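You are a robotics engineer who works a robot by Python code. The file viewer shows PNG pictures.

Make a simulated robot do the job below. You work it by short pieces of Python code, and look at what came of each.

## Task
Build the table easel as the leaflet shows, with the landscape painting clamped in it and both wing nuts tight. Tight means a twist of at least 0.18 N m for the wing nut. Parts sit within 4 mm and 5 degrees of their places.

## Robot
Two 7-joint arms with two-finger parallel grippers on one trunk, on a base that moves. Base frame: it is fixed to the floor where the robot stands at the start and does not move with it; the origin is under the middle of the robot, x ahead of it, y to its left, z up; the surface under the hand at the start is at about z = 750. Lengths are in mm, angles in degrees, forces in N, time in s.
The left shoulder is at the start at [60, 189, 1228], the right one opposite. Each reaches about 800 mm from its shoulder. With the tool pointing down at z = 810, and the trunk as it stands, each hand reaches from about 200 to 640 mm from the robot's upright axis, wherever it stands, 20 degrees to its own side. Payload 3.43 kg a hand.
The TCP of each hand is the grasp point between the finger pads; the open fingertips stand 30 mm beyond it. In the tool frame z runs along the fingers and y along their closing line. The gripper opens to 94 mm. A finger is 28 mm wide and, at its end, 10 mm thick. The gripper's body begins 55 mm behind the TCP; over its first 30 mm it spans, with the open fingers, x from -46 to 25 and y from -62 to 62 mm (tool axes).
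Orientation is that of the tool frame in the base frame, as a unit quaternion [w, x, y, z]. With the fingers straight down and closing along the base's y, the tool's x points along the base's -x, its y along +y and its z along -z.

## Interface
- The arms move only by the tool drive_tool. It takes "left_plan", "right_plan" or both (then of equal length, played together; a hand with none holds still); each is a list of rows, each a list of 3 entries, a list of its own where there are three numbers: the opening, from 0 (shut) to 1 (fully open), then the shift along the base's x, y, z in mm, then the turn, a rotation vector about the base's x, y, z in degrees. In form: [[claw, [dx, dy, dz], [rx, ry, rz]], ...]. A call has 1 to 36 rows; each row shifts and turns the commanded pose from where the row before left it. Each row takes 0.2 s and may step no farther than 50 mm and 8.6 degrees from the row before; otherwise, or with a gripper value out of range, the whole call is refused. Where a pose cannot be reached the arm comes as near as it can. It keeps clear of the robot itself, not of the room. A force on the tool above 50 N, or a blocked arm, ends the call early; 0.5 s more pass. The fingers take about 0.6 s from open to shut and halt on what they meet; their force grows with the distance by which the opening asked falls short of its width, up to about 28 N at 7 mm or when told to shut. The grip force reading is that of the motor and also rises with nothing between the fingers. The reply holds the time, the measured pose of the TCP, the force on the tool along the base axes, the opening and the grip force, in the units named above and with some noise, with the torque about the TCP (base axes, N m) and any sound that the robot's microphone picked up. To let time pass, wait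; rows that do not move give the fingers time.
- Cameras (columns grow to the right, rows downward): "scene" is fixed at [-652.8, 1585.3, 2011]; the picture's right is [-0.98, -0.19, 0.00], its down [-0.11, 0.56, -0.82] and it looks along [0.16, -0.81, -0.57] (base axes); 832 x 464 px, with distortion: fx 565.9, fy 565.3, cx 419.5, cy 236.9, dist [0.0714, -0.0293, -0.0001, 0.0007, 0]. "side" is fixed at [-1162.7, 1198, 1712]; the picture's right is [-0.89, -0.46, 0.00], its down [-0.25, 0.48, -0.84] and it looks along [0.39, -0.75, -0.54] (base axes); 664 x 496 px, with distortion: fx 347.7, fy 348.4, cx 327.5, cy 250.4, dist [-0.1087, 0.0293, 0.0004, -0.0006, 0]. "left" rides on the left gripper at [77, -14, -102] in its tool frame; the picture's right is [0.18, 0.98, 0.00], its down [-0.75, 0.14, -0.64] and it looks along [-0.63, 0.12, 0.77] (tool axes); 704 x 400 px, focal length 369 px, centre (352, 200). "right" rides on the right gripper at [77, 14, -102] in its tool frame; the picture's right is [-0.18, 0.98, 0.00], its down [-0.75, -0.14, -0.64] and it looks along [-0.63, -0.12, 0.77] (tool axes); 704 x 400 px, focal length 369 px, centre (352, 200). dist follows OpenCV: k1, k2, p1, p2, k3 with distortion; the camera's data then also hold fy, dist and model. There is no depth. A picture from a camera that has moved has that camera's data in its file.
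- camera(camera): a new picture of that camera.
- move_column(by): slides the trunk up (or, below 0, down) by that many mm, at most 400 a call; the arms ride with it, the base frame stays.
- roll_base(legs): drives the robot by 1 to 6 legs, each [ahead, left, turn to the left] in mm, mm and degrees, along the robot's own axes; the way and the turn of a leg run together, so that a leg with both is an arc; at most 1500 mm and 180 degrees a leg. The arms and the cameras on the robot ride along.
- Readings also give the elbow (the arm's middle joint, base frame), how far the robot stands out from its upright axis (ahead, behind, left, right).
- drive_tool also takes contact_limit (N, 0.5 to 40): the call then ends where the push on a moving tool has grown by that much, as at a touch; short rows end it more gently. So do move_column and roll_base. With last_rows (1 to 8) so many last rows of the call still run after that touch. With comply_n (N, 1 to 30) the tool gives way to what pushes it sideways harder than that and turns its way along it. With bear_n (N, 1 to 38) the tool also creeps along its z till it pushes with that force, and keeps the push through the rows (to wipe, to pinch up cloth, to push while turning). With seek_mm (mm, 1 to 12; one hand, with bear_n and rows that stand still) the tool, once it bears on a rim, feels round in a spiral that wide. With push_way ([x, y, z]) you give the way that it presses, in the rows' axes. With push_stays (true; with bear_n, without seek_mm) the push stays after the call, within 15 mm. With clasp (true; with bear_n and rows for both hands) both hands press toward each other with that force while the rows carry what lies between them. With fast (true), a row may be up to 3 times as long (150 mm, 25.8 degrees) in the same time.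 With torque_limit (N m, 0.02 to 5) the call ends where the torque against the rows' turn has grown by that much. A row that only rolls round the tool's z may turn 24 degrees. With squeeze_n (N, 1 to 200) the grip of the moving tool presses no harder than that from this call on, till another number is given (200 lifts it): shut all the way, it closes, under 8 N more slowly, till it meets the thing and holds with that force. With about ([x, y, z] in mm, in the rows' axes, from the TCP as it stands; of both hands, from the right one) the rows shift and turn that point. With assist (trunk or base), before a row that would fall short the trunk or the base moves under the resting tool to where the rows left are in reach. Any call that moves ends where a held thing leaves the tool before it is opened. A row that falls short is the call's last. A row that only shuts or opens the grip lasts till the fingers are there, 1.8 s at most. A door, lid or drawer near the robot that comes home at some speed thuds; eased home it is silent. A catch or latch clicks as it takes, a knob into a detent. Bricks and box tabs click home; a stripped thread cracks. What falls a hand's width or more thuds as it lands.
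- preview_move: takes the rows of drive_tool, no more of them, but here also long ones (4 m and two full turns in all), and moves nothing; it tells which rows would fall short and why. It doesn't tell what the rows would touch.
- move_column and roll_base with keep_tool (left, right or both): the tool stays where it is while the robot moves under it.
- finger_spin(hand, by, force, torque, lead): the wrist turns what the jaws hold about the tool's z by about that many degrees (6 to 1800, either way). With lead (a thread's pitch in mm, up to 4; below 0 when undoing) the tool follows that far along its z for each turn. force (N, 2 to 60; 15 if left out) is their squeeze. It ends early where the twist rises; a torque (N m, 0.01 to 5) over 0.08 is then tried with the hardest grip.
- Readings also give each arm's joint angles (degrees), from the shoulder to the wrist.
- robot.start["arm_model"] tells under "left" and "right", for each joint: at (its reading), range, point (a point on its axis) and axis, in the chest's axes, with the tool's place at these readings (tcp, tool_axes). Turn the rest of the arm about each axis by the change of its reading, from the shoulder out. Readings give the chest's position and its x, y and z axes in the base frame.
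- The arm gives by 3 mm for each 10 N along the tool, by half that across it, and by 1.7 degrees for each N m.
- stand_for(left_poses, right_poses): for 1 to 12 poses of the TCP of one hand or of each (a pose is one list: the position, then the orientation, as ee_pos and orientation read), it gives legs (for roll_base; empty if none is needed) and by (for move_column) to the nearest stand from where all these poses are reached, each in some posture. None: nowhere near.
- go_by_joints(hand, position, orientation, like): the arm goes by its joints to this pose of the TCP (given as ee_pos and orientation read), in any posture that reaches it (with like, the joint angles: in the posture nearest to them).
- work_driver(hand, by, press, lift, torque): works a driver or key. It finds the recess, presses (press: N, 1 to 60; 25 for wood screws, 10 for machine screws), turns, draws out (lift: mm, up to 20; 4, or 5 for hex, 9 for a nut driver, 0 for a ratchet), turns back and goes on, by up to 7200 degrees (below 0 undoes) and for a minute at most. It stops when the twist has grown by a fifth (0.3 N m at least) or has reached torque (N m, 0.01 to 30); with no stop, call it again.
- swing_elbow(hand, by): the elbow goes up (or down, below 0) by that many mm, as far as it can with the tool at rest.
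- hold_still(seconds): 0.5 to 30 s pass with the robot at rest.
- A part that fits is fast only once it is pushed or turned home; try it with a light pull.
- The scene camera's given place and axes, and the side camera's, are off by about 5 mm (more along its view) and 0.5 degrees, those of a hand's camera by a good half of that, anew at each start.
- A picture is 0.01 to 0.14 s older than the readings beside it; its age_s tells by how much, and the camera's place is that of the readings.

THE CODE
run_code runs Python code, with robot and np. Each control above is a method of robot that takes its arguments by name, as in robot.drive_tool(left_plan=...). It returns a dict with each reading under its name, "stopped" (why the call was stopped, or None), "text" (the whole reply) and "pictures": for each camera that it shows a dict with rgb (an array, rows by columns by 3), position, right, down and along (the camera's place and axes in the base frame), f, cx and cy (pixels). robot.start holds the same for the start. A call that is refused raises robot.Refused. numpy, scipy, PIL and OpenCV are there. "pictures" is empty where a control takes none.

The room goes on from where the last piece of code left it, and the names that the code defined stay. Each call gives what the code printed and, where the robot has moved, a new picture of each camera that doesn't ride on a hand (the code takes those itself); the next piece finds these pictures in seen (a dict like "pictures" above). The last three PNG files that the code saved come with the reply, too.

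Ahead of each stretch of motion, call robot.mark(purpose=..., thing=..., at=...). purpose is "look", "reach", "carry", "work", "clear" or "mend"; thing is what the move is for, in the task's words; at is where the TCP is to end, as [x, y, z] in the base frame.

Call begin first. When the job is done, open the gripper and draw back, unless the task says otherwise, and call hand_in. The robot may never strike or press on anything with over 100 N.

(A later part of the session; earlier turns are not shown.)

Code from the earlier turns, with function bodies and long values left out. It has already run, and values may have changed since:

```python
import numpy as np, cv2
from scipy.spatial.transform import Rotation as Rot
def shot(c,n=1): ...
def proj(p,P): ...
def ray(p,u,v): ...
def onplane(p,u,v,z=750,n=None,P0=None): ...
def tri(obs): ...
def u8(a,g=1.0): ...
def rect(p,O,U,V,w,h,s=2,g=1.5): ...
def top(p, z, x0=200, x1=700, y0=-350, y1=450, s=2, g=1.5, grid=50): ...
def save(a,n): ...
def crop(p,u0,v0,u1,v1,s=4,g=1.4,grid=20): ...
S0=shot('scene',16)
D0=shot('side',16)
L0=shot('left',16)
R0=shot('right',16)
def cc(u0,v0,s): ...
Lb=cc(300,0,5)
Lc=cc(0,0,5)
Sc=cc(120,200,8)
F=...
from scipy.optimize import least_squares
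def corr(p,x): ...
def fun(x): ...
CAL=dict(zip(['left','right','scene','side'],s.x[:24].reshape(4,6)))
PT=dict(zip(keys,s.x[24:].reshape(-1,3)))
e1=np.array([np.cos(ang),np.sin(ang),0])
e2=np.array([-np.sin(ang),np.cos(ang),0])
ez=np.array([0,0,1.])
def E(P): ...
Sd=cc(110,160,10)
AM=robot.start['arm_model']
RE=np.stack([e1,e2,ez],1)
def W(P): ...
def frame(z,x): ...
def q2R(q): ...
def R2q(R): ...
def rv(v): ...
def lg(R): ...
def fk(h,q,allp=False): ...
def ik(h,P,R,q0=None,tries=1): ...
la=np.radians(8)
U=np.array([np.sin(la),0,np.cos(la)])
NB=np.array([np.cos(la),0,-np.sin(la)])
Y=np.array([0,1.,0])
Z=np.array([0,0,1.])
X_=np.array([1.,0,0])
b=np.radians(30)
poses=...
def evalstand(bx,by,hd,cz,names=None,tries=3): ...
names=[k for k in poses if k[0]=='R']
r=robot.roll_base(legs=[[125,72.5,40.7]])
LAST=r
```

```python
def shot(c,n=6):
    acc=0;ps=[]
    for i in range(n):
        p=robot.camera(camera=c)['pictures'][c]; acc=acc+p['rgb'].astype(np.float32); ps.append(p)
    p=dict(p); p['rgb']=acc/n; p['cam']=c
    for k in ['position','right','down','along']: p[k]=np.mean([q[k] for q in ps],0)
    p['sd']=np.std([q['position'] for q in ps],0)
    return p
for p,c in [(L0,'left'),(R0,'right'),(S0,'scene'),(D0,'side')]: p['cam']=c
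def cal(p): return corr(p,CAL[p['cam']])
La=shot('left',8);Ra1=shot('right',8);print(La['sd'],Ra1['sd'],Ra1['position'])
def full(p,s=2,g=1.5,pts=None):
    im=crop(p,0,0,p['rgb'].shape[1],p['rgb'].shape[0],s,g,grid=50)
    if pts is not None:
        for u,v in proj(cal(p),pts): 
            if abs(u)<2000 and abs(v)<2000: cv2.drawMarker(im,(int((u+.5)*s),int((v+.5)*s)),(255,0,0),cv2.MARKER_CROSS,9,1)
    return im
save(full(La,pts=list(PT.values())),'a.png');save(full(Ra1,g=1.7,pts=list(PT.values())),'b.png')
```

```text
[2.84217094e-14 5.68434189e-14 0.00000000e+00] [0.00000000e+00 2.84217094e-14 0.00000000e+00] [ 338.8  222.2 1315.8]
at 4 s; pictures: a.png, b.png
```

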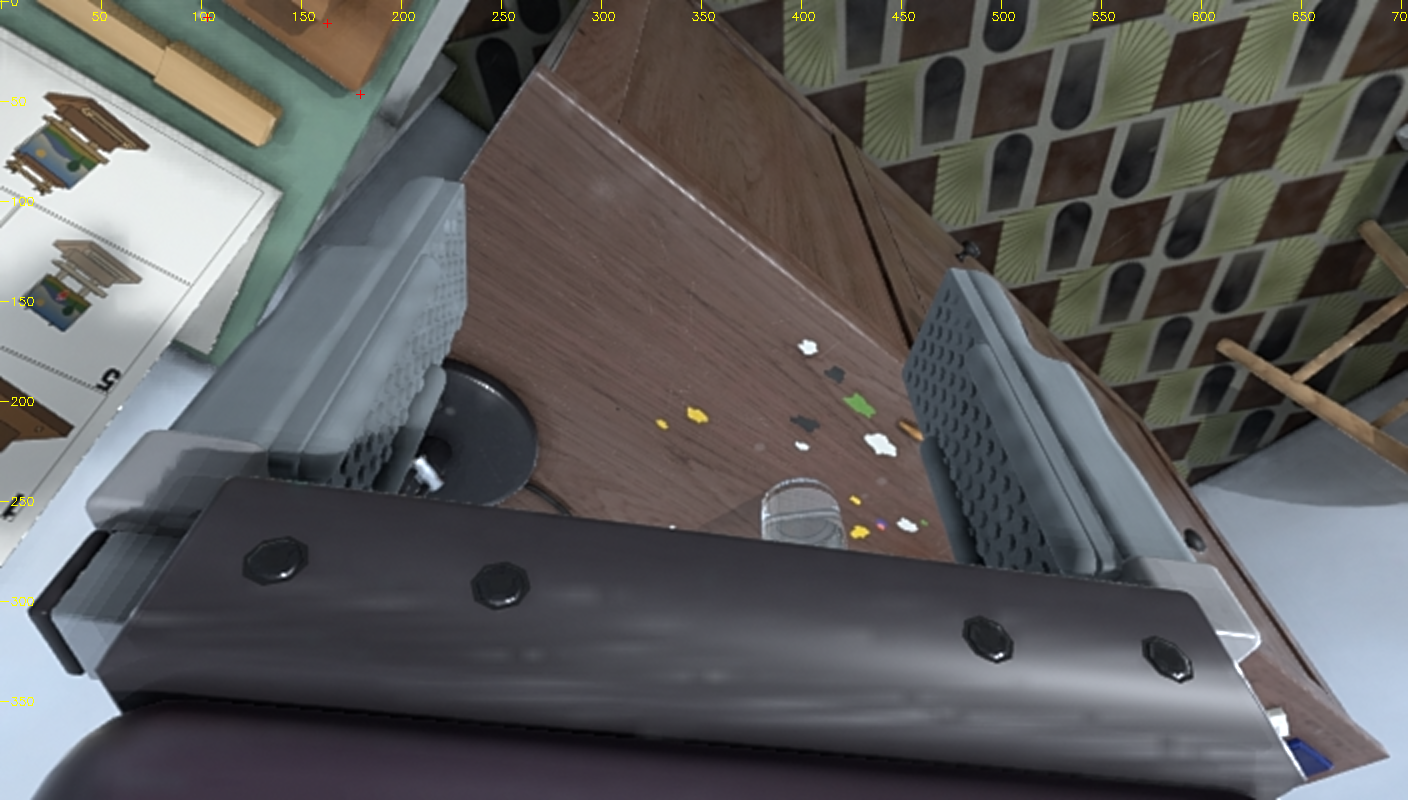

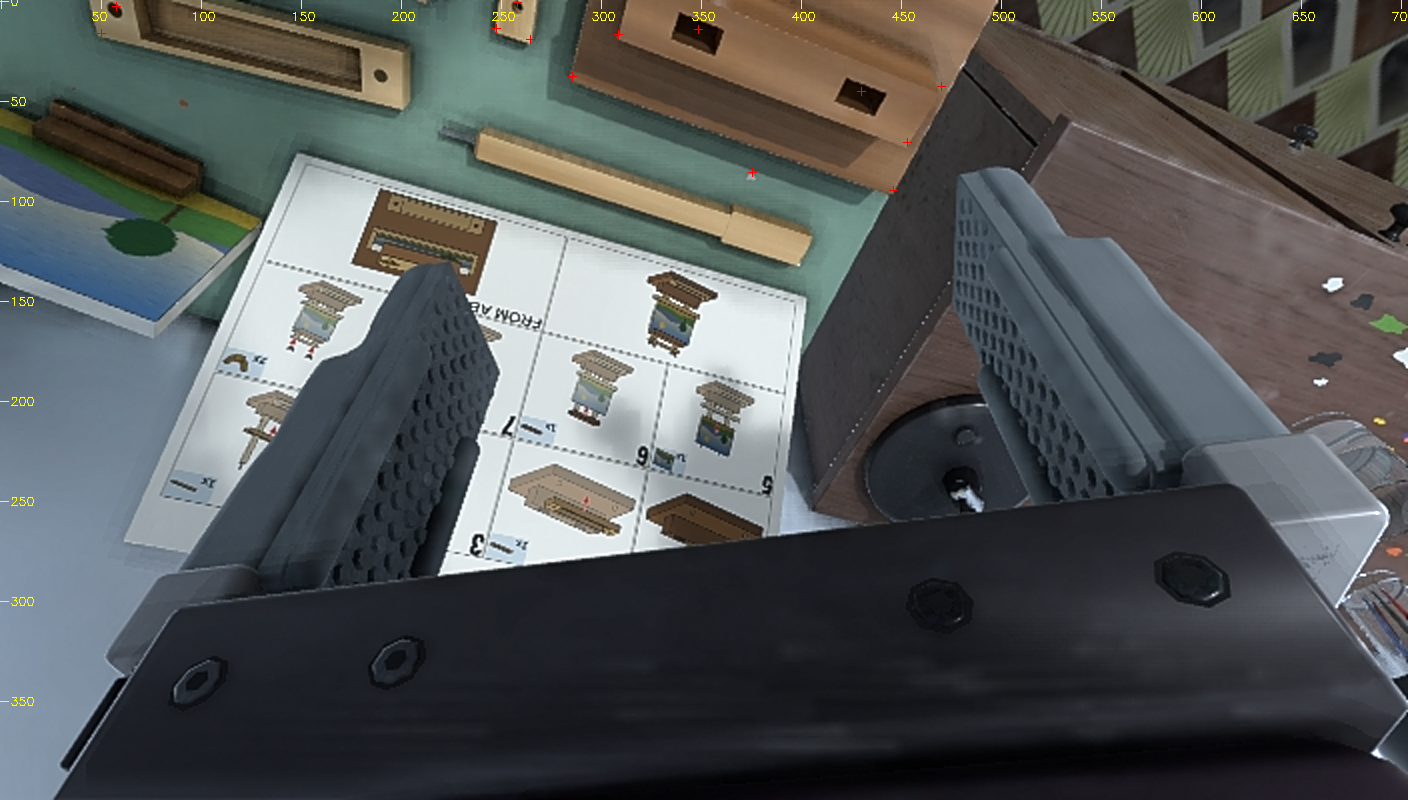

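```python
a=crop(Ra1,55,70,410,290,s=4,g=1.4,grid=0)[::-1,::-1]
save(np.ascontiguousarray(a),'a.png')
save(crop(Ra1,0,0,280,180,s=5,g=1.9),'b.png')
save(crop(Ra1,270,0,490,140,s=6,g=1.7),'c.png')
```

```text
at 4 s; pictures: a.png, b.png, c.png
```

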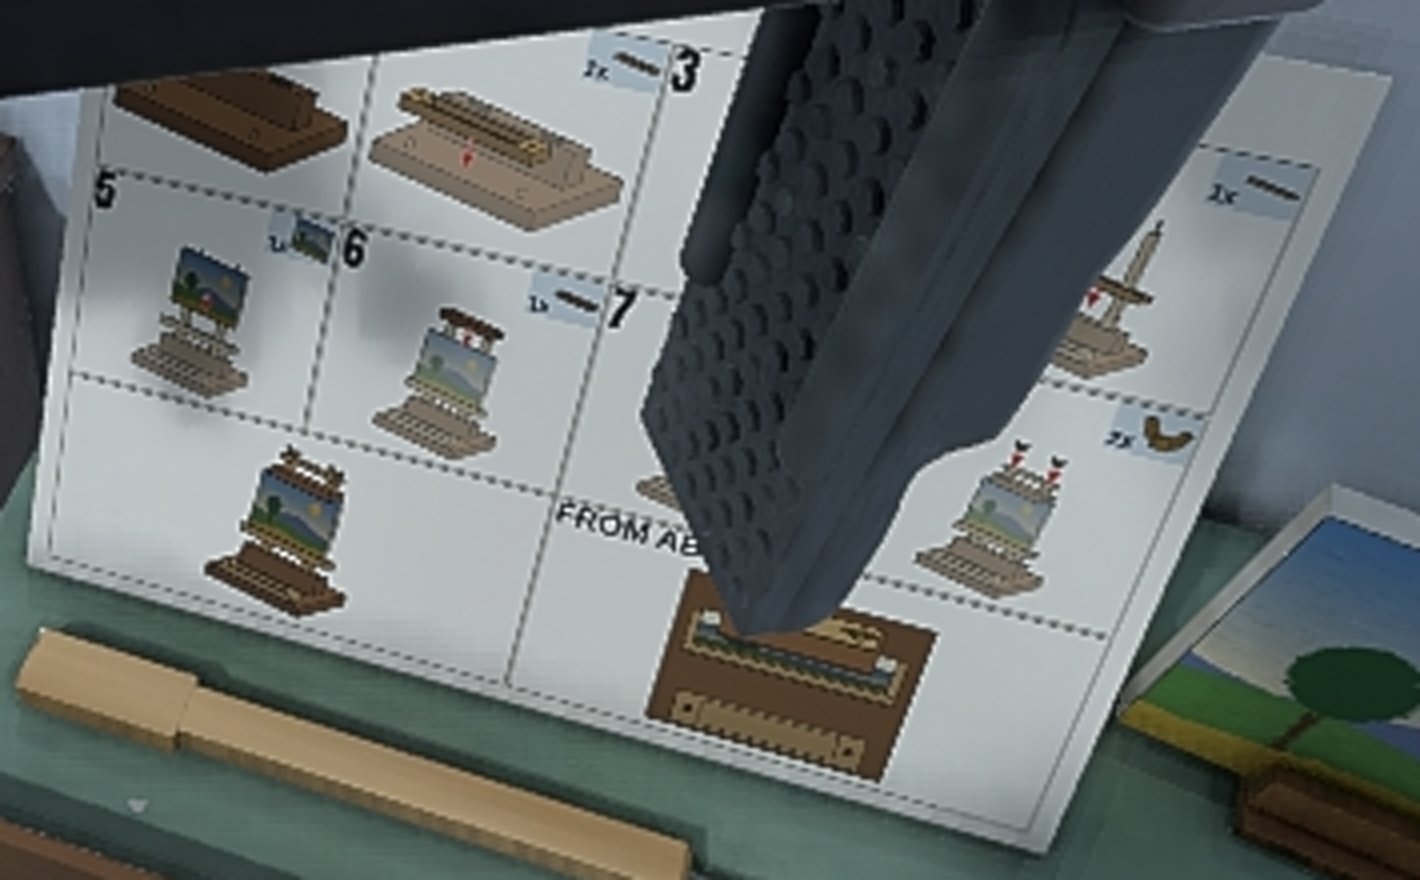

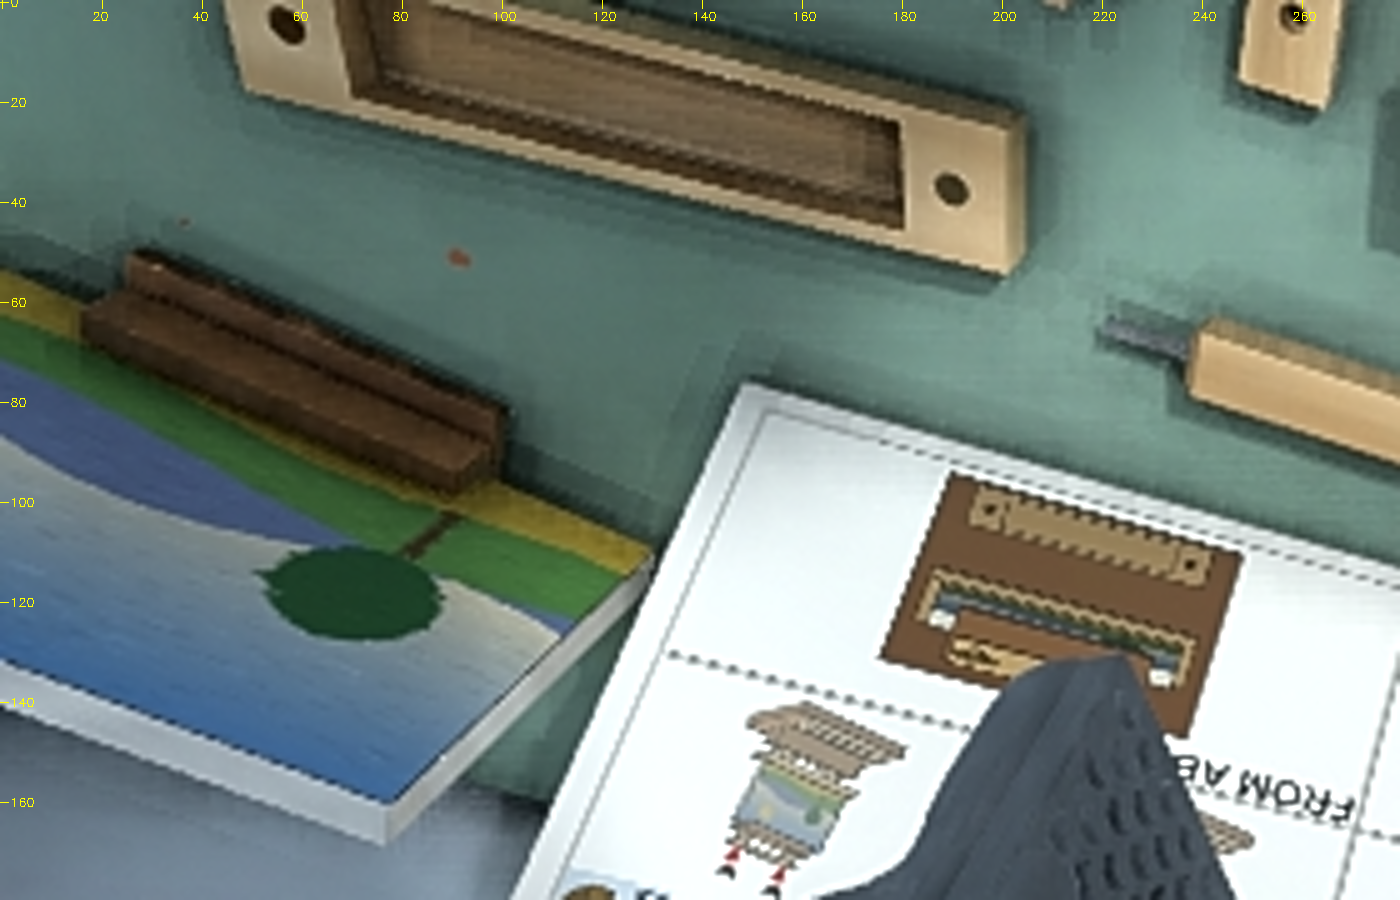

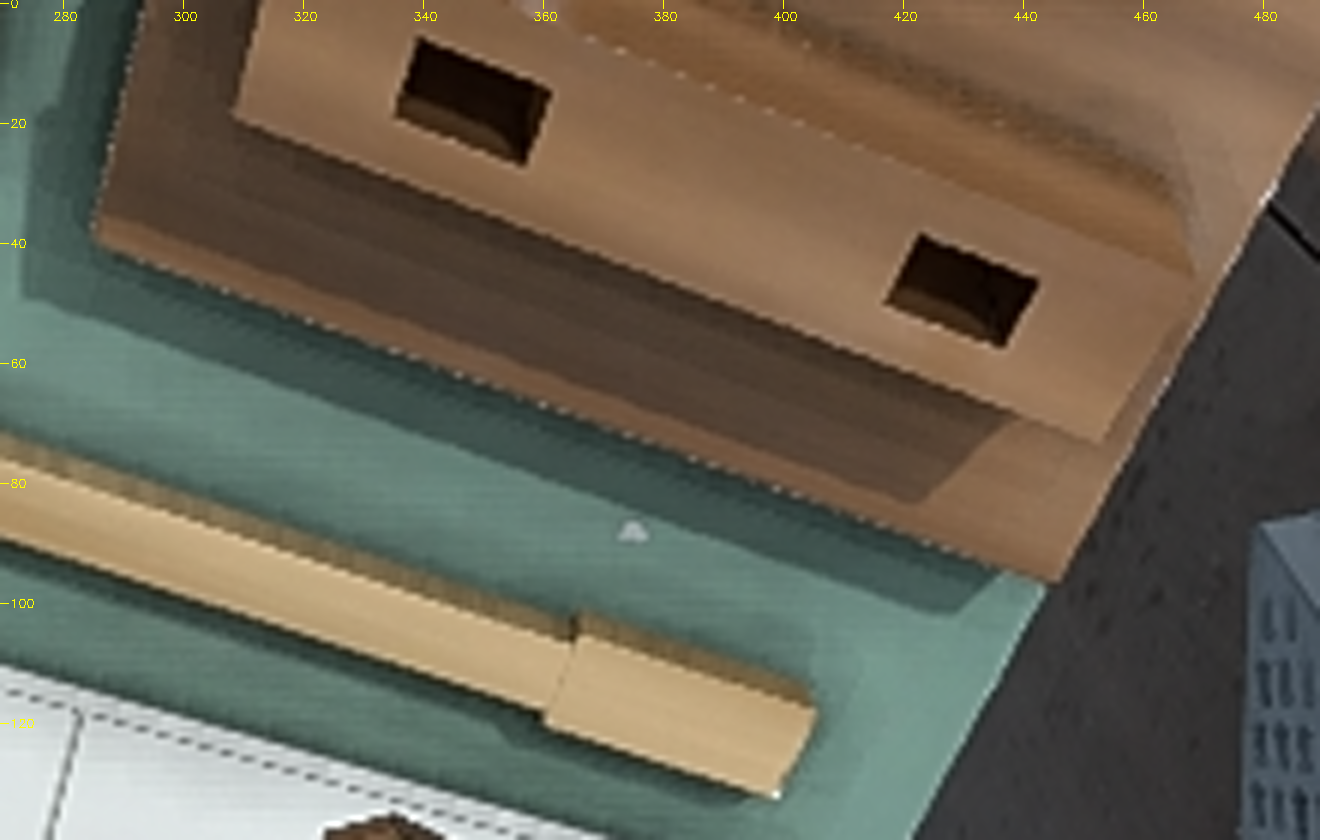

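```python
PIC=dict(L=L0,R=R0,S=S0,D=D0,La=La,Ra=Ra1); OBS={}
for k,o in F.items():
    for c,uv in o.items(): OBS[(c,k)]=uv
def add(pn,cf,**kw):
    for k,xy in kw.items(): OBS[(pn,k)]=cf(*xy)
idn=lambda u,v:(u,v)
add('L',Lb,sR_fr=(380,270),sR_fl=(537,270),sR_bl=(527,353),sR_br=(374,353),sL_fr=(989,271),sL_fl=(1149,271),sL_bl=(1116,353),sL_br=(962,353),pA_sb=(674,826),pA_sf=(690,729))
add('Ra',cc(270,0,6),sR_fr=(418,36),sR_fl=(553,91),sR_bl=(526,168),sR_br=(393,115),sL_fr=(920,232),sL_fl=(1040,280),sL_bl=(1003,349),sL_br=(883,302),
    blk_tbr=(233,117),blk_tbl=(1102,443),blk_tfl=(1195,275),plate_br=(93,243),plate_bl=(1060,584),white=(632,530),pA_sb=(544,721),pA_sf=(579,635),pA_fb=(778,799),pA_ff=(818,711))
add('Ra',cc(0,0,5),trayhR=(287,24),trayhL=(951,189),tray_br=(244,91),tray_bl=(1005,276),tray_fl=(1008,126),bar_hole=(1293,16),bar_c1=(1240,78),bar_c2=(1323,110),red3=(459,258),red4=(184,222),
    pA_tf=(1197,332),pA_tb=(1188,397),leaf_r=(747,381),pt_tlf=(389,803),pt_tlb=(384,845),pt_bl=(652,552))
add('L',Lc,pA_tf=(1405,746),pA_tb=(1416,816),tray_bl=(1188,756))
add('R',cc(340,190,8),red3=(718,215),red4=(394,356),leaf_r=(1135,150),pt_bl=(1063,415),pt_br=(148,541),trayhR=(518,98),tray_fr=(404,52),tray_br=(486,195))
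add('L',cc(0,180,6),red4=(523,46),pt_br=(280,155))
add('S',Sc,trayhL=(421,429)); add('S',Sd,pt_tlf=(200,497))
add('La',cc(0,0,2),plate_bl=(356,93),pA_fb=(261,146),pA_ff=(276,119),pA_sb=(154,77),pA_sf=(170,52),leaf_l=(283,190))
add('Ra',cc(0,0,2),leaf_l=(806,297))
ZP={k:(750.0,0.7) for k in ['yellow','red1','red2','red3','red4','white']}
CN=['left','right','scene','side']
from scipy.sparse import lil_matrix
def BA(verbose=True,base_sig=(1.5,1.5,0.15),only=None):
    global CAL,PT,PC,BOFF
    cnt={}
    for (pn,k) in OBS: cnt.setdefault(k,[]).append(pn)
    ks=[k for k in cnt if len(cnt[k])>1 or k in ZP]; pns=[n for n in PIC if any((n,k) in OBS for k in ks)]
    X0=[tri([(cal(PIC[n]),*OBS[(n,k)]) for n in cnt[k]])[0] if len(cnt[k])>1 else onplane(cal(PIC[cnt[k][0]]),*OBS[(cnt[k][0],k)],ZP[k][0]) for k in ks]
    idx={n:[i for i,k in enumerate(ks) if (n,k) in OBS] for n in pns}; uv={n:np.array([OBS[(n,ks[i])] for i in idx[n]]) for n in pns}
    npn=len(pns); o1=27; o2=27+6*npn
    def cams(x):
        out={}
        for j,n in enumerate(pns):
            p=PIC[n]; ci=CN.index(p['cam']); q=corr(p,x[6*ci:6*ci+6]+x[o1+6*j:o1+6*j+6])
            if n in('L','R'):
                Rz=rv([0,0,x[26]]); q['position']=Rz@q['position']+[x[24],x[25],0]
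                for a in('right','down','along'): q[a]=Rz@q[a]
            out[n]=q
        return out
    sg=np.r_[[2,2,3,.3,.3,.3]*2,[5,5,10,.5,.5,.5]*2,base_sig,[.2,.2,.2,.05,.05,.05]*npn]
    zi=[i for i,k in enumerate(ks) if k in ZP]
    def f(x):
        cs=cams(x);P=x[o2:].reshape(-1,3)
        r=[((proj(cs[n],P[idx[n]])-uv[n])/(0.35 if PIC[n]['cam'] in CN[:2] else 0.6)).ravel() for n in pns]
        return np.concatenate(r+[x[:o2]/sg,[(P[i,2]-ZP[ks[i]][0])/ZP[ks[i]][1] for i in zi]])
    x0=np.r_[np.concatenate([CAL[c] for c in CN]),np.zeros(3+6*npn),np.ravel(X0)]
    s=least_squares(f,x0,loss='soft_l1',f_scale=1.5,max_nfev=25)
    CAL=dict(zip(CN,s.x[:24].reshape(4,6))); PT=dict(zip(ks,s.x[o2:].reshape(-1,3))); PC=cams(s.x); BOFF=s.x[24:27]
    if verbose:
        print('cost',round(s.cost,1),'n',len(s.fun),'base',BOFF.round(2)); print(s.x[:12].reshape(2,6).round(2))
        for n in pns:
            e=proj(PC[n],np.array([PT[ks[i]] for i in idx[n]]))-uv[n]
            bad=[(ks[i],v.round(1).tolist()) for i,v in zip(idx[n],e) if np.linalg.norm(v)>1.0]
            print(n,'rms',np.sqrt((e**2).mean()).round(2),bad)
def show(*pre):
    for k in PT:
        if any(k.startswith(a) for a in pre): print(k,E(PT[k]))
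BA(); show('')
```

```text
cost 44.2 n 373 base [-0.22 -0.15 -0.06]
[[ 0.14 -0.01 -1.61 -0.04  0.05  0.  ]
 [-0.45 -0.32  3.08  0.18  0.08 -0.22]]
L rms 0.16 []
R rms 0.12 []
S rms 0.23 []
D rms 0.32 [('blk_tbl', [-1.2, 0.0])]
La rms 0.58 [('pA_sb', [-0.3, 1.1]), ('pA_sf', [0.3, -1.5])]
Ra rms 0.2 []
blk_tfr [465.5 142.6 828. ]
blk_tbr [505.1 142.2 822.2]
blk_bfr [457.9 142.3 779.8]
blk_tfl [465.7 342.7 828.5]
blk_tbl [505.6 343.  822.7]
plate_br [552.5 117.8 779.9]
plate_bl [552.1 366.3 781.8]
sockR [484.7 187.5 827.3]
sockL [485.  297.1 827.5]
bar_hole [523.9  71.6 761.4]
bar_c1 [544.2  60.6 762.5]
bar_c2 [543.7  84.1 762. ]
bar_hole2 [414.   67.8 761.2]
yellow [460.1  20.7 749.7]
red1 [ 583.1 -161.3  750. ]
red2 [ 582.3 -113.   750. ]
white [586.5 266.1 750.2]
ledh1 [ 509.4 -160.2  764.5]
ledh2 [ 510.4 -139.6  763.9]
ledh3 [ 527.5 -140.4  763.7]
ledh4 [ 526.4 -161.7  764.2]
ledhR [ 518.3 -150.5  764.1]
ledhL [522.2 -39.2 766.3]
led_br [ 532.1 -206.4  764.7]
lip_fr [ 480.2 -204.1  769.9]
lip_fl [490.2  16.7 768.5]
clamp_bl [449.9 -54.6 770.6]
clamphR [ 433.6 -190.3  771.8]
clamphL [432.2 -80.  772.4]
trayhR [ 612.8 -180.3  768.3]
tray_fr [ 595.9 -197.8  767.2]
tray_br [ 634.7 -193.3  768.6]
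nut1 [ 383.6 -254.5  756. ]
nut2 [ 497.4 -247.3  755.5]
dowL [387.6 330.6 792.2]
dowR [389.2 156.4 787.9]
sR_fr [477.1 173.5 827.3]
sR_fl [478.5 202.4 823.4]
sR_bl [494.7 202.4 820.7]
sR_br [493.2 173.1 824.4]
sL_fr [477.9 284.  826.1]
sL_fl [477.7 312.2 827.3]
sL_bl [494.6 313.2 822. ]
sL_br [494.  283.7 823.1]
pA_sb [636.7 259.  769.5]
pA_sf [612.9 260.5 764.4]
pA_fb [637.2 328.6 768.4]
pA_ff [611.7 329.2 766.6]
trayhL [597.7 -10.5 767.5]
tray_bl [617.7   5.7 766.8]
red3 [ 673.7 -152.9  749.9]
red4 [ 688.8 -228.1  750.2]
pA_tf [617.5  60.1 762.5]
pA_tb [636.6  61.1 766. ]
leaf_r [682.6 -70.4 754. ]
pt_tlf [749.9 -98.1 905.9]
pt_bl [749.3 -97.2 759. ]
pt_br [ 714.8 -294.4  759.9]
leaf_l [668.6 350.1 756.3]
at 4 s; pictures: none, as the robot has not moved
```

```python
def pose(h,r=None):
    r=r or LAST
    return RE.T@np.array(r[h+'_ee_pos']), RE.T@q2R(r[h+'_orientation'])
GRIP={'left':1.0,'right':1.0}
def dense(P0,R0_,wps,blend=40):
    # wps: list of (P,R) in table frame; rounded corners
    Ps=[np.array(P0,float)]+[np.array(w[0],float) for w in wps]; Rs=[R0_]+[w[1] for w in wps]
    L=[max(np.linalg.norm(Ps[i+1]-Ps[i]),np.linalg.norm(lg(Rs[i+1]@Rs[i].T))*50/8.6,1e-6) for i in range(len(wps))]
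    def at(i,t): return Ps[i]+(Ps[i+1]-Ps[i])*t, rv(lg(Rs[i+1]@Rs[i].T)*t)@Rs[i]
    def mix(a,b,t): return a[0]+(b[0]-a[0])*t, rv(lg(b[1]@a[1].T)*t)@a[1]
    out=[];t0=0
    for i in range(len(wps)):
        last=i==len(wps)-1
        bl=0 if last else min(wps[i][2] if len(wps[i])>2 else blend,L[i]*(0.5 if i>0 else .9),L[i+1]*(0.5 if i<len(wps)-2 else .9))
        t1=1-bl/L[i]
        for t in np.linspace(t0,t1,max(2,int(L[i]*(t1-t0)/2)+2)): out.append(at(i,t))
        if not last:
            t0=bl/L[i+1];a=at(i,t1);c=at(i+1,t0);m=(Ps[i+1],Rs[i+1])
            for t in np.linspace(0,1,int(bl)+3)[1:-1]: out.append(mix(mix(a,m,t),mix(m,c,t),t))
    return out
def rows(h,wps,grip=None,v=44,n=None,blend=40,start=None,gwin=(0,0.7),vend=None,g0=None):
    P0,R0_=start or pose(h); D=dense(P0,R0_,wps,blend)
    ds=[max(np.linalg.norm(D[i+1][0]-D[i][0]),np.linalg.norm(lg(D[i+1][1]@D[i][1].T))*50/8.6)+1e-9 for i in range(len(D)-1)]
    S=np.r_[0,np.cumsum(ds)];T=S[-1]
    def prof(n):
        k=np.arange(n)+.5; w=np.minimum(1,np.minimum((k+.3)/2,(n-k+.1)/(vend or 2.5))); return w/w.sum()*T
    if n is None:
        n=1
        while prof(n).max()>v: n+=1
    s=np.cumsum(prof(n));out=[];Pp,Rp=P0,R0_;g0=GRIP[h] if g0 is None else g0;g1=g0 if grip is None else grip
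    for j,sj in enumerate(s):
        i=min(np.searchsorted(S,sj-1e-9),len(S)-1);i=max(i,1);t=(sj-S[i-1])/(S[i]-S[i-1])
        P=D[i-1][0]+(D[i][0]-D[i-1][0])*t;R=rv(lg(D[i][1]@D[i-1][1].T)*t)@D[i-1][1]
        g=g0+(g1-g0)*np.clip(((j+1)/n-gwin[0])/(gwin[1]-gwin[0]),0,1)
        out.append([round(float(g),4),(RE@(P-Pp)).round(3).tolist(),(RE@lg(R@Rp.T)).round(4).tolist()]);Pp,Rp=P,R
    return out
def status(r,hs=('right',)):
    print('t',r['time'],'stopped:',r['stopped'])
    for h in hs:
        P,R=pose(h,r);print(h,'P',P.round(1),'z',R[:,2].round(3),'x',R[:,0].round(3),'F',(RE.T@np.array(r[h+'_contact_force'])).round(1),'T',(RE.T@np.array(r[h+'_torque'])).round(2),'open',r[h+'_opening'],r[h+'_grasp_force'],'q',r[h+'_joint angles'])
    ex=[l for l in r['text'].split('\n') if not any(l.startswith(a) for a in('time','left_','right_','trunk','robot x','stands','chest'))]
    print('chest z',r['chest position'][2],*ex)
def drive(right=None,left=None,quiet=False,**kw):
    global LAST
    a={}
    if right: a['right_plan']=right;GRIP['right']=right[-1][0]
    if left: a['left_plan']=left;GRIP['left']=left[-1][0]
    LAST=robot.drive_tool(**a,**kw)
    if not quiet: status(LAST,[h for h,p in(('right',right),('left',left)) if p])
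    return LAST
def mark(purpose,thing,P): robot.mark(purpose=purpose,thing=thing,at=W(P).round(0).tolist())
def err(P,R,h='right'):
    p,r=pose(h);return (p-P).round(2),lg(r@R.T).round(2)
# camera in tool frame (from the start readings)
MOUNT={}
for h,p in(('left',L0),('right',R0)):
    Rt=q2R(robot.start[h+'_orientation']);Pt=np.array(robot.start[h+'_ee_pos'])
    MOUNT[h]={k:Rt.T@(p[k]-(Pt if k=='position' else 0)) for k in('position','right','down','along')}
    print(h,{k:v.round(3) for k,v in MOUNT[h].items()})
def vcam(h,P,R):
    p=dict(L0 if h=='left' else R0)
    for k in('position','right','down','along'): p[k]=RE@(R@MOUNT[h][k]+(np.array(P) if k=='position' else 0))
    return p
az=np.radians(-62);tl=np.radians(20)
hd=np.array([np.cos(az),np.sin(az),0]);RLo=frame(-Z*np.cos(tl)+hd*np.sin(tl),-hd);PLo=np.array([345,462,1160.])
key=np.array([W(p) for p in [[387,157,790],[387,330,790],[485,187,827],[485,297,827],[516,187,1050],[516,297,1050],[520,187,1075],[520,297,1075],[516,131,1075],[516,353,1075]]])
v=vcam('left',PLo,RLo);print(E(v['position']));save(full(v,pts=key),'a.png')
tray_c=np.array([605.2,-95.4,768]);Rtray=rv([0,0,5.1])@frame(-Z,-Y)
Pm=np.array([545,10,1060.]);Rm=rv([0,0,-4])@frame(-Z,-Y)
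v=vcam('right',Pm,Rm);save(full(v,pts=np.r_[key[:4],[PT['trayhL'],PT['trayhR']]]),'b.png')
pl=rows('left',[(PLo,RLo)]);pr=rows('right',[(Pm,Rm)],n=len(pl))
print(len(pl),robot.preview_move(left_plan=pl,right_plan=pr)['text'])
```

```text
left {'position': array([  78.105,  -14.195, -102.273]), 'right': array([0.185, 0.983, 0.003]), 'down': array([-0.752,  0.143, -0.643]), 'along': array([-0.633,  0.116,  0.766])}
right {'position': array([  77.504,   14.296, -101.774]), 'right': array([-0.184,  0.983, -0.001]), 'down': array([-0.753, -0.142, -0.642]), 'along': array([-0.632, -0.117,  0.766])}
[ 281.6  551.  1229.4]
15 every row is in reach
at 4 s; pictures: scene, side, a.png, b.png
```

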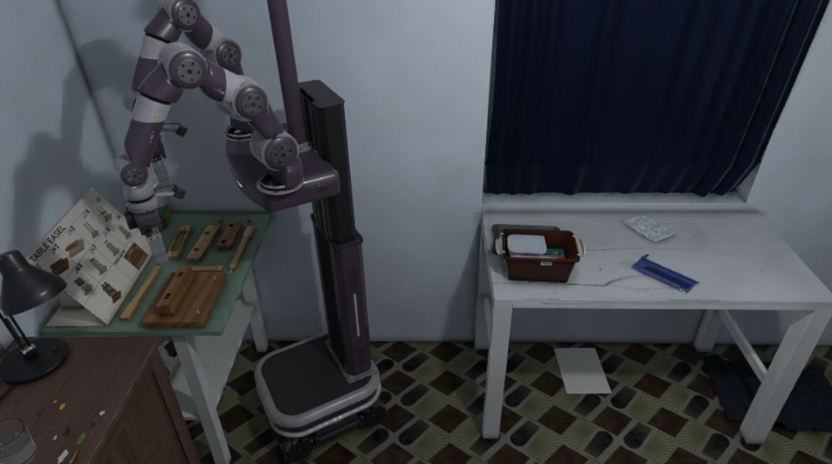

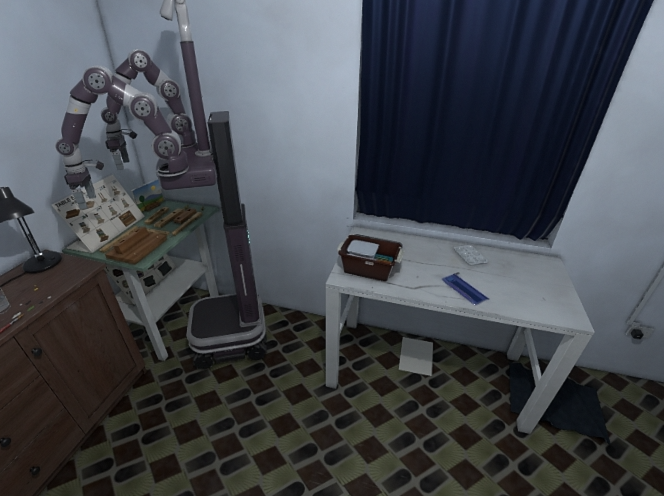

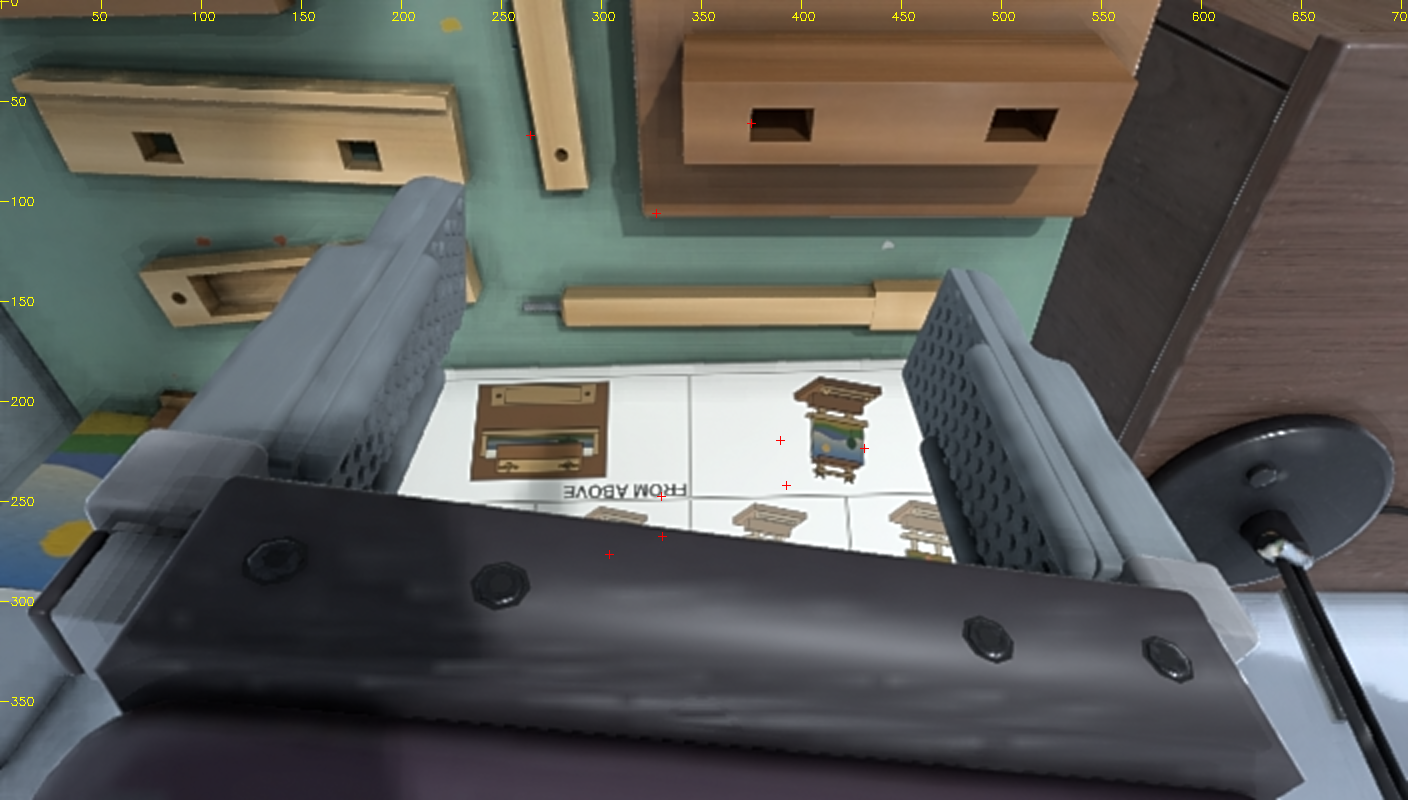

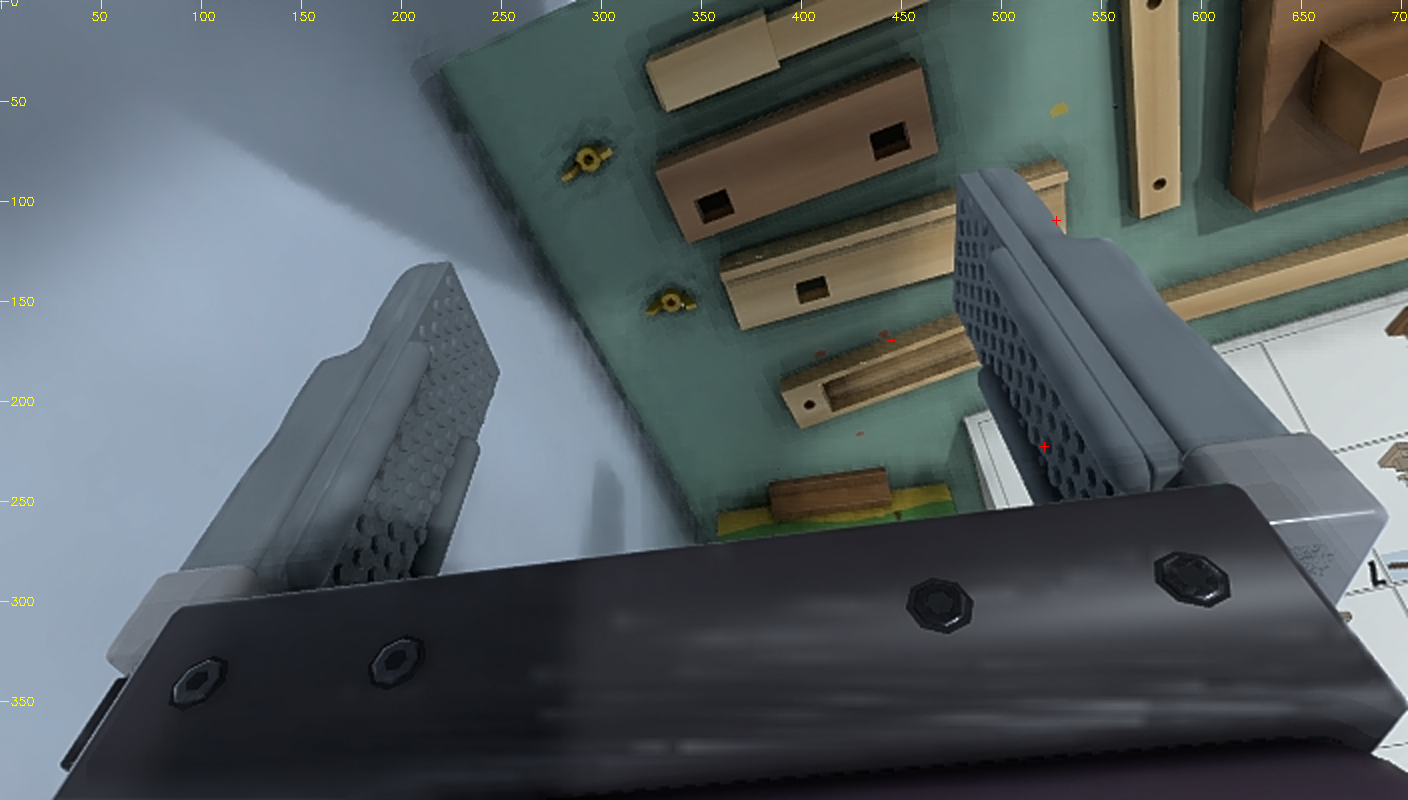

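```python
az=np.radians(-62);tl=np.radians(12)
hd=np.array([np.cos(az),np.sin(az),0]);RLo=frame(-Z*np.cos(tl)+hd*np.sin(tl),-hd);PLo=np.array([350,470,1035.])
v=vcam('left',PLo,RLo);print(E(v['position']),proj(v,key[:4]).round(0))
Pm=np.array([503,55,1045.])
print(proj(vcam('right',Pm,Rtray),key[:4]).round(0))
pl=rows('left',[(PLo,RLo)],v=48);pr=rows('right',[(Pm,Rtray)],n=len(pl))
t=robot.preview_move(left_plan=pl,right_plan=pr)['text'];print(len(pl),t)
if 'every row' in t:
    mark('reach','tray',Pm)
    drive(pr,pl); print(err(Pm,Rtray),err(PLo,RLo,'left'))
    PIC['Lb']=shot('left',8);PIC['Rb']=shot('right',8)
    save(full(PIC['Lb'],pts=list(PT.values())),'a.png');save(full(PIC['Rb'],g=1.7,pts=list(PT.values())),'b.png')
```

```text
[ 291.6  549.6 1118.8] [[237. 173.]
 [306.  88.]
 [307. 213.]
 [358. 172.]]
[[473. 104.]
 [458. 224.]
 [382. 156.]
 [386. 231.]]
14 every row is in reach
t 8.4 stopped: None
right P [ 500.2   55.2 1046.4] z [ 0.001 -0.001 -1.   ] x [ 0.089 -0.996  0.002] F [-0.2  0.4 -0.2] T [-0.    0.04  0.02] open 93.9 0.0 q [7.3, 24.7, 35.2, 118.4, -3.9, 1.6, -68.9]
left P [ 347.8  469.6 1037. ] z [ 0.101 -0.185 -0.977] x [-0.458  0.863 -0.211] F [-0.3  0.4 -0.7] T [0.02 0.02 0.02] open 93.9 0.1 q [11.3, 27.1, 43.6, 93.2, 32.9, 22.1, -134.3]
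chest z 1327.0 left joints allow a turn about the tool's z of: [40.0, -320.0] right joints allow a turn about the tool's z of: [360.0, -260.0]
(array([-2.83,  0.17,  1.4 ]), array([-0.08, -0.08, -0.  ])) (array([-2.21, -0.43,  2.  ]), array([-0.11, -0.18, -0.01]))
at 8 s; pictures: scene, side, a.png, b.png
```

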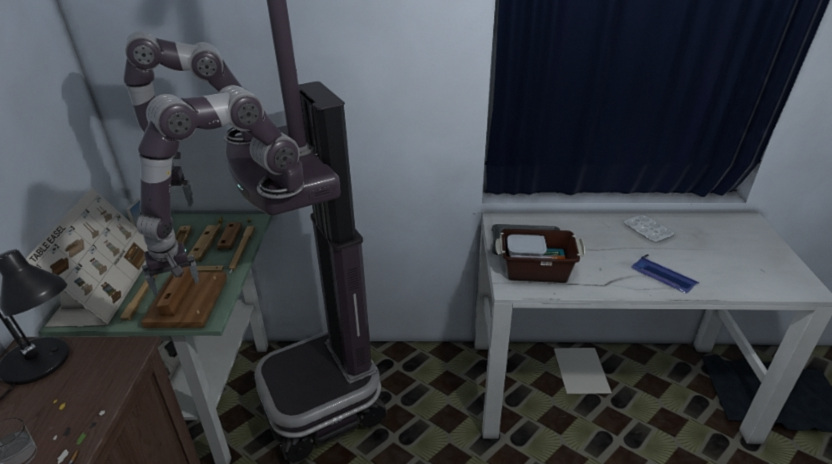

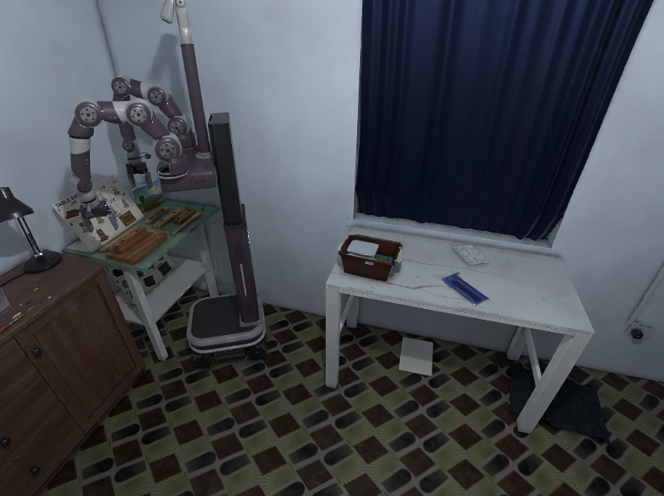

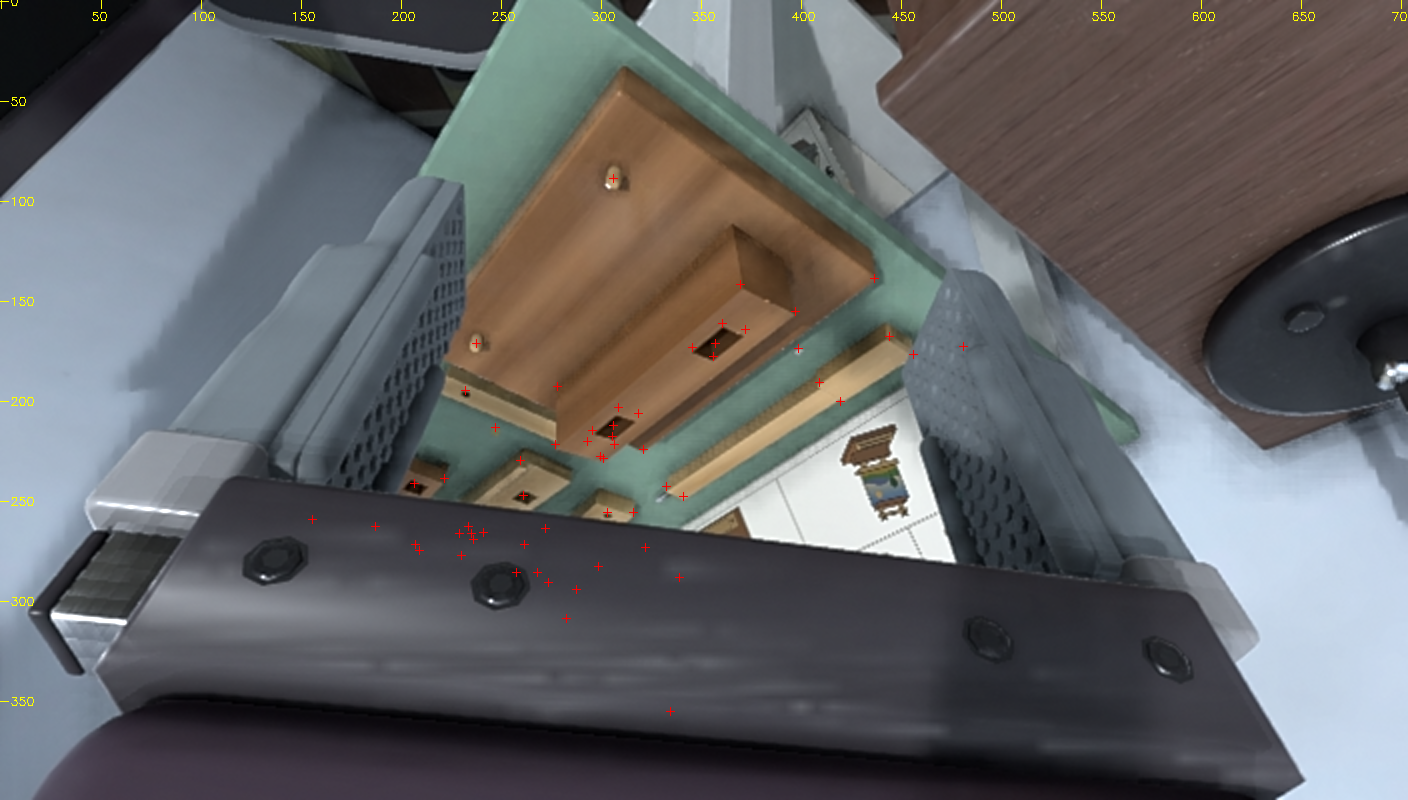

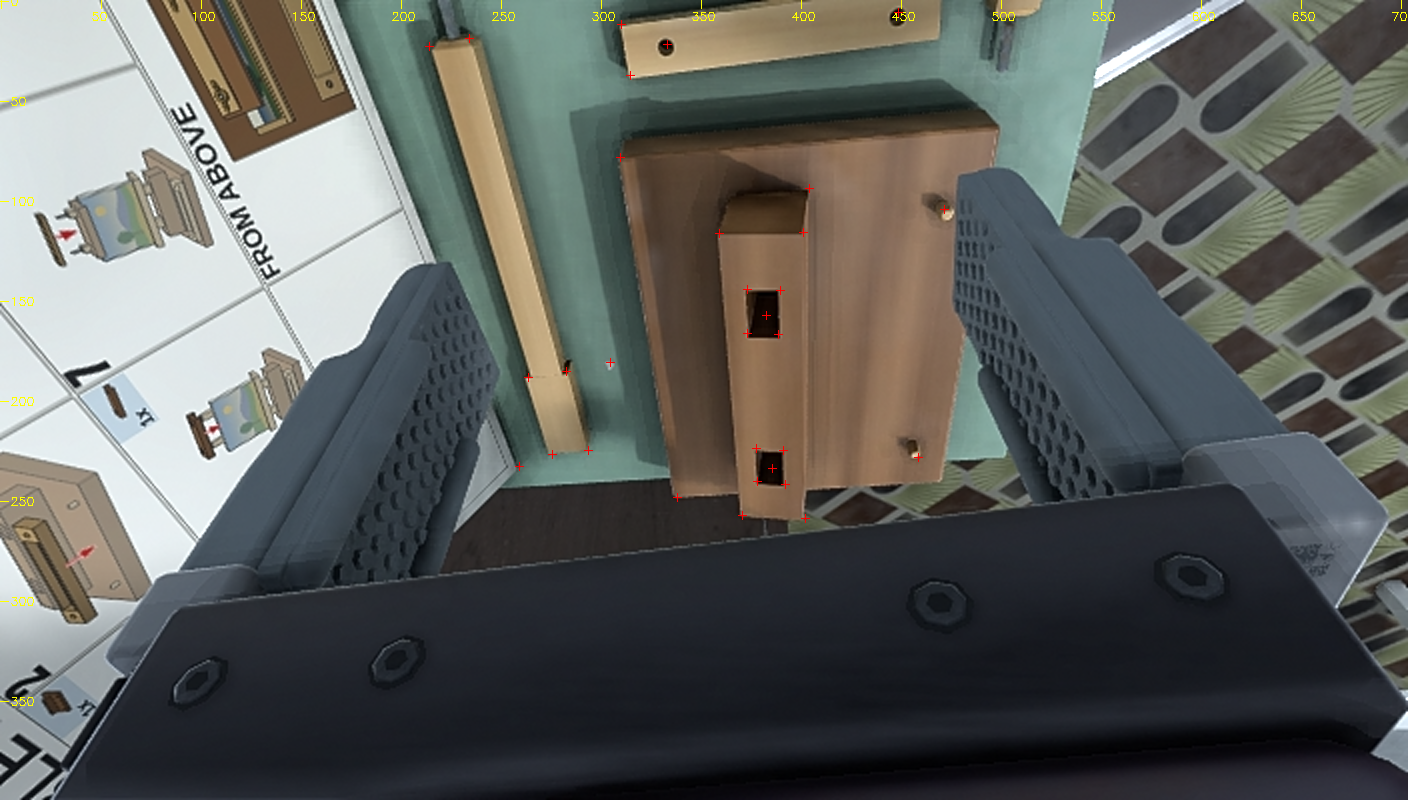

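```python
print(E(PIC['Rb']['position']),E(vcam('right',*pose('right'))['position']))
save(crop(PIC['Rb'],300,0,520,140,s=7,g=1.7),'a.png')
save(crop(PIC['Rb'],250,135,490,270,s=6,g=1.7),'b.png')
save(crop(PIC['Lb'],215,25,465,265,s=5,g=1.6),'c.png')
```

```text
[ 495.1  -22.6 1146.9] [ 492.7  -23.1 1148.3]
at 8 s; pictures: a.png, b.png, c.png
```

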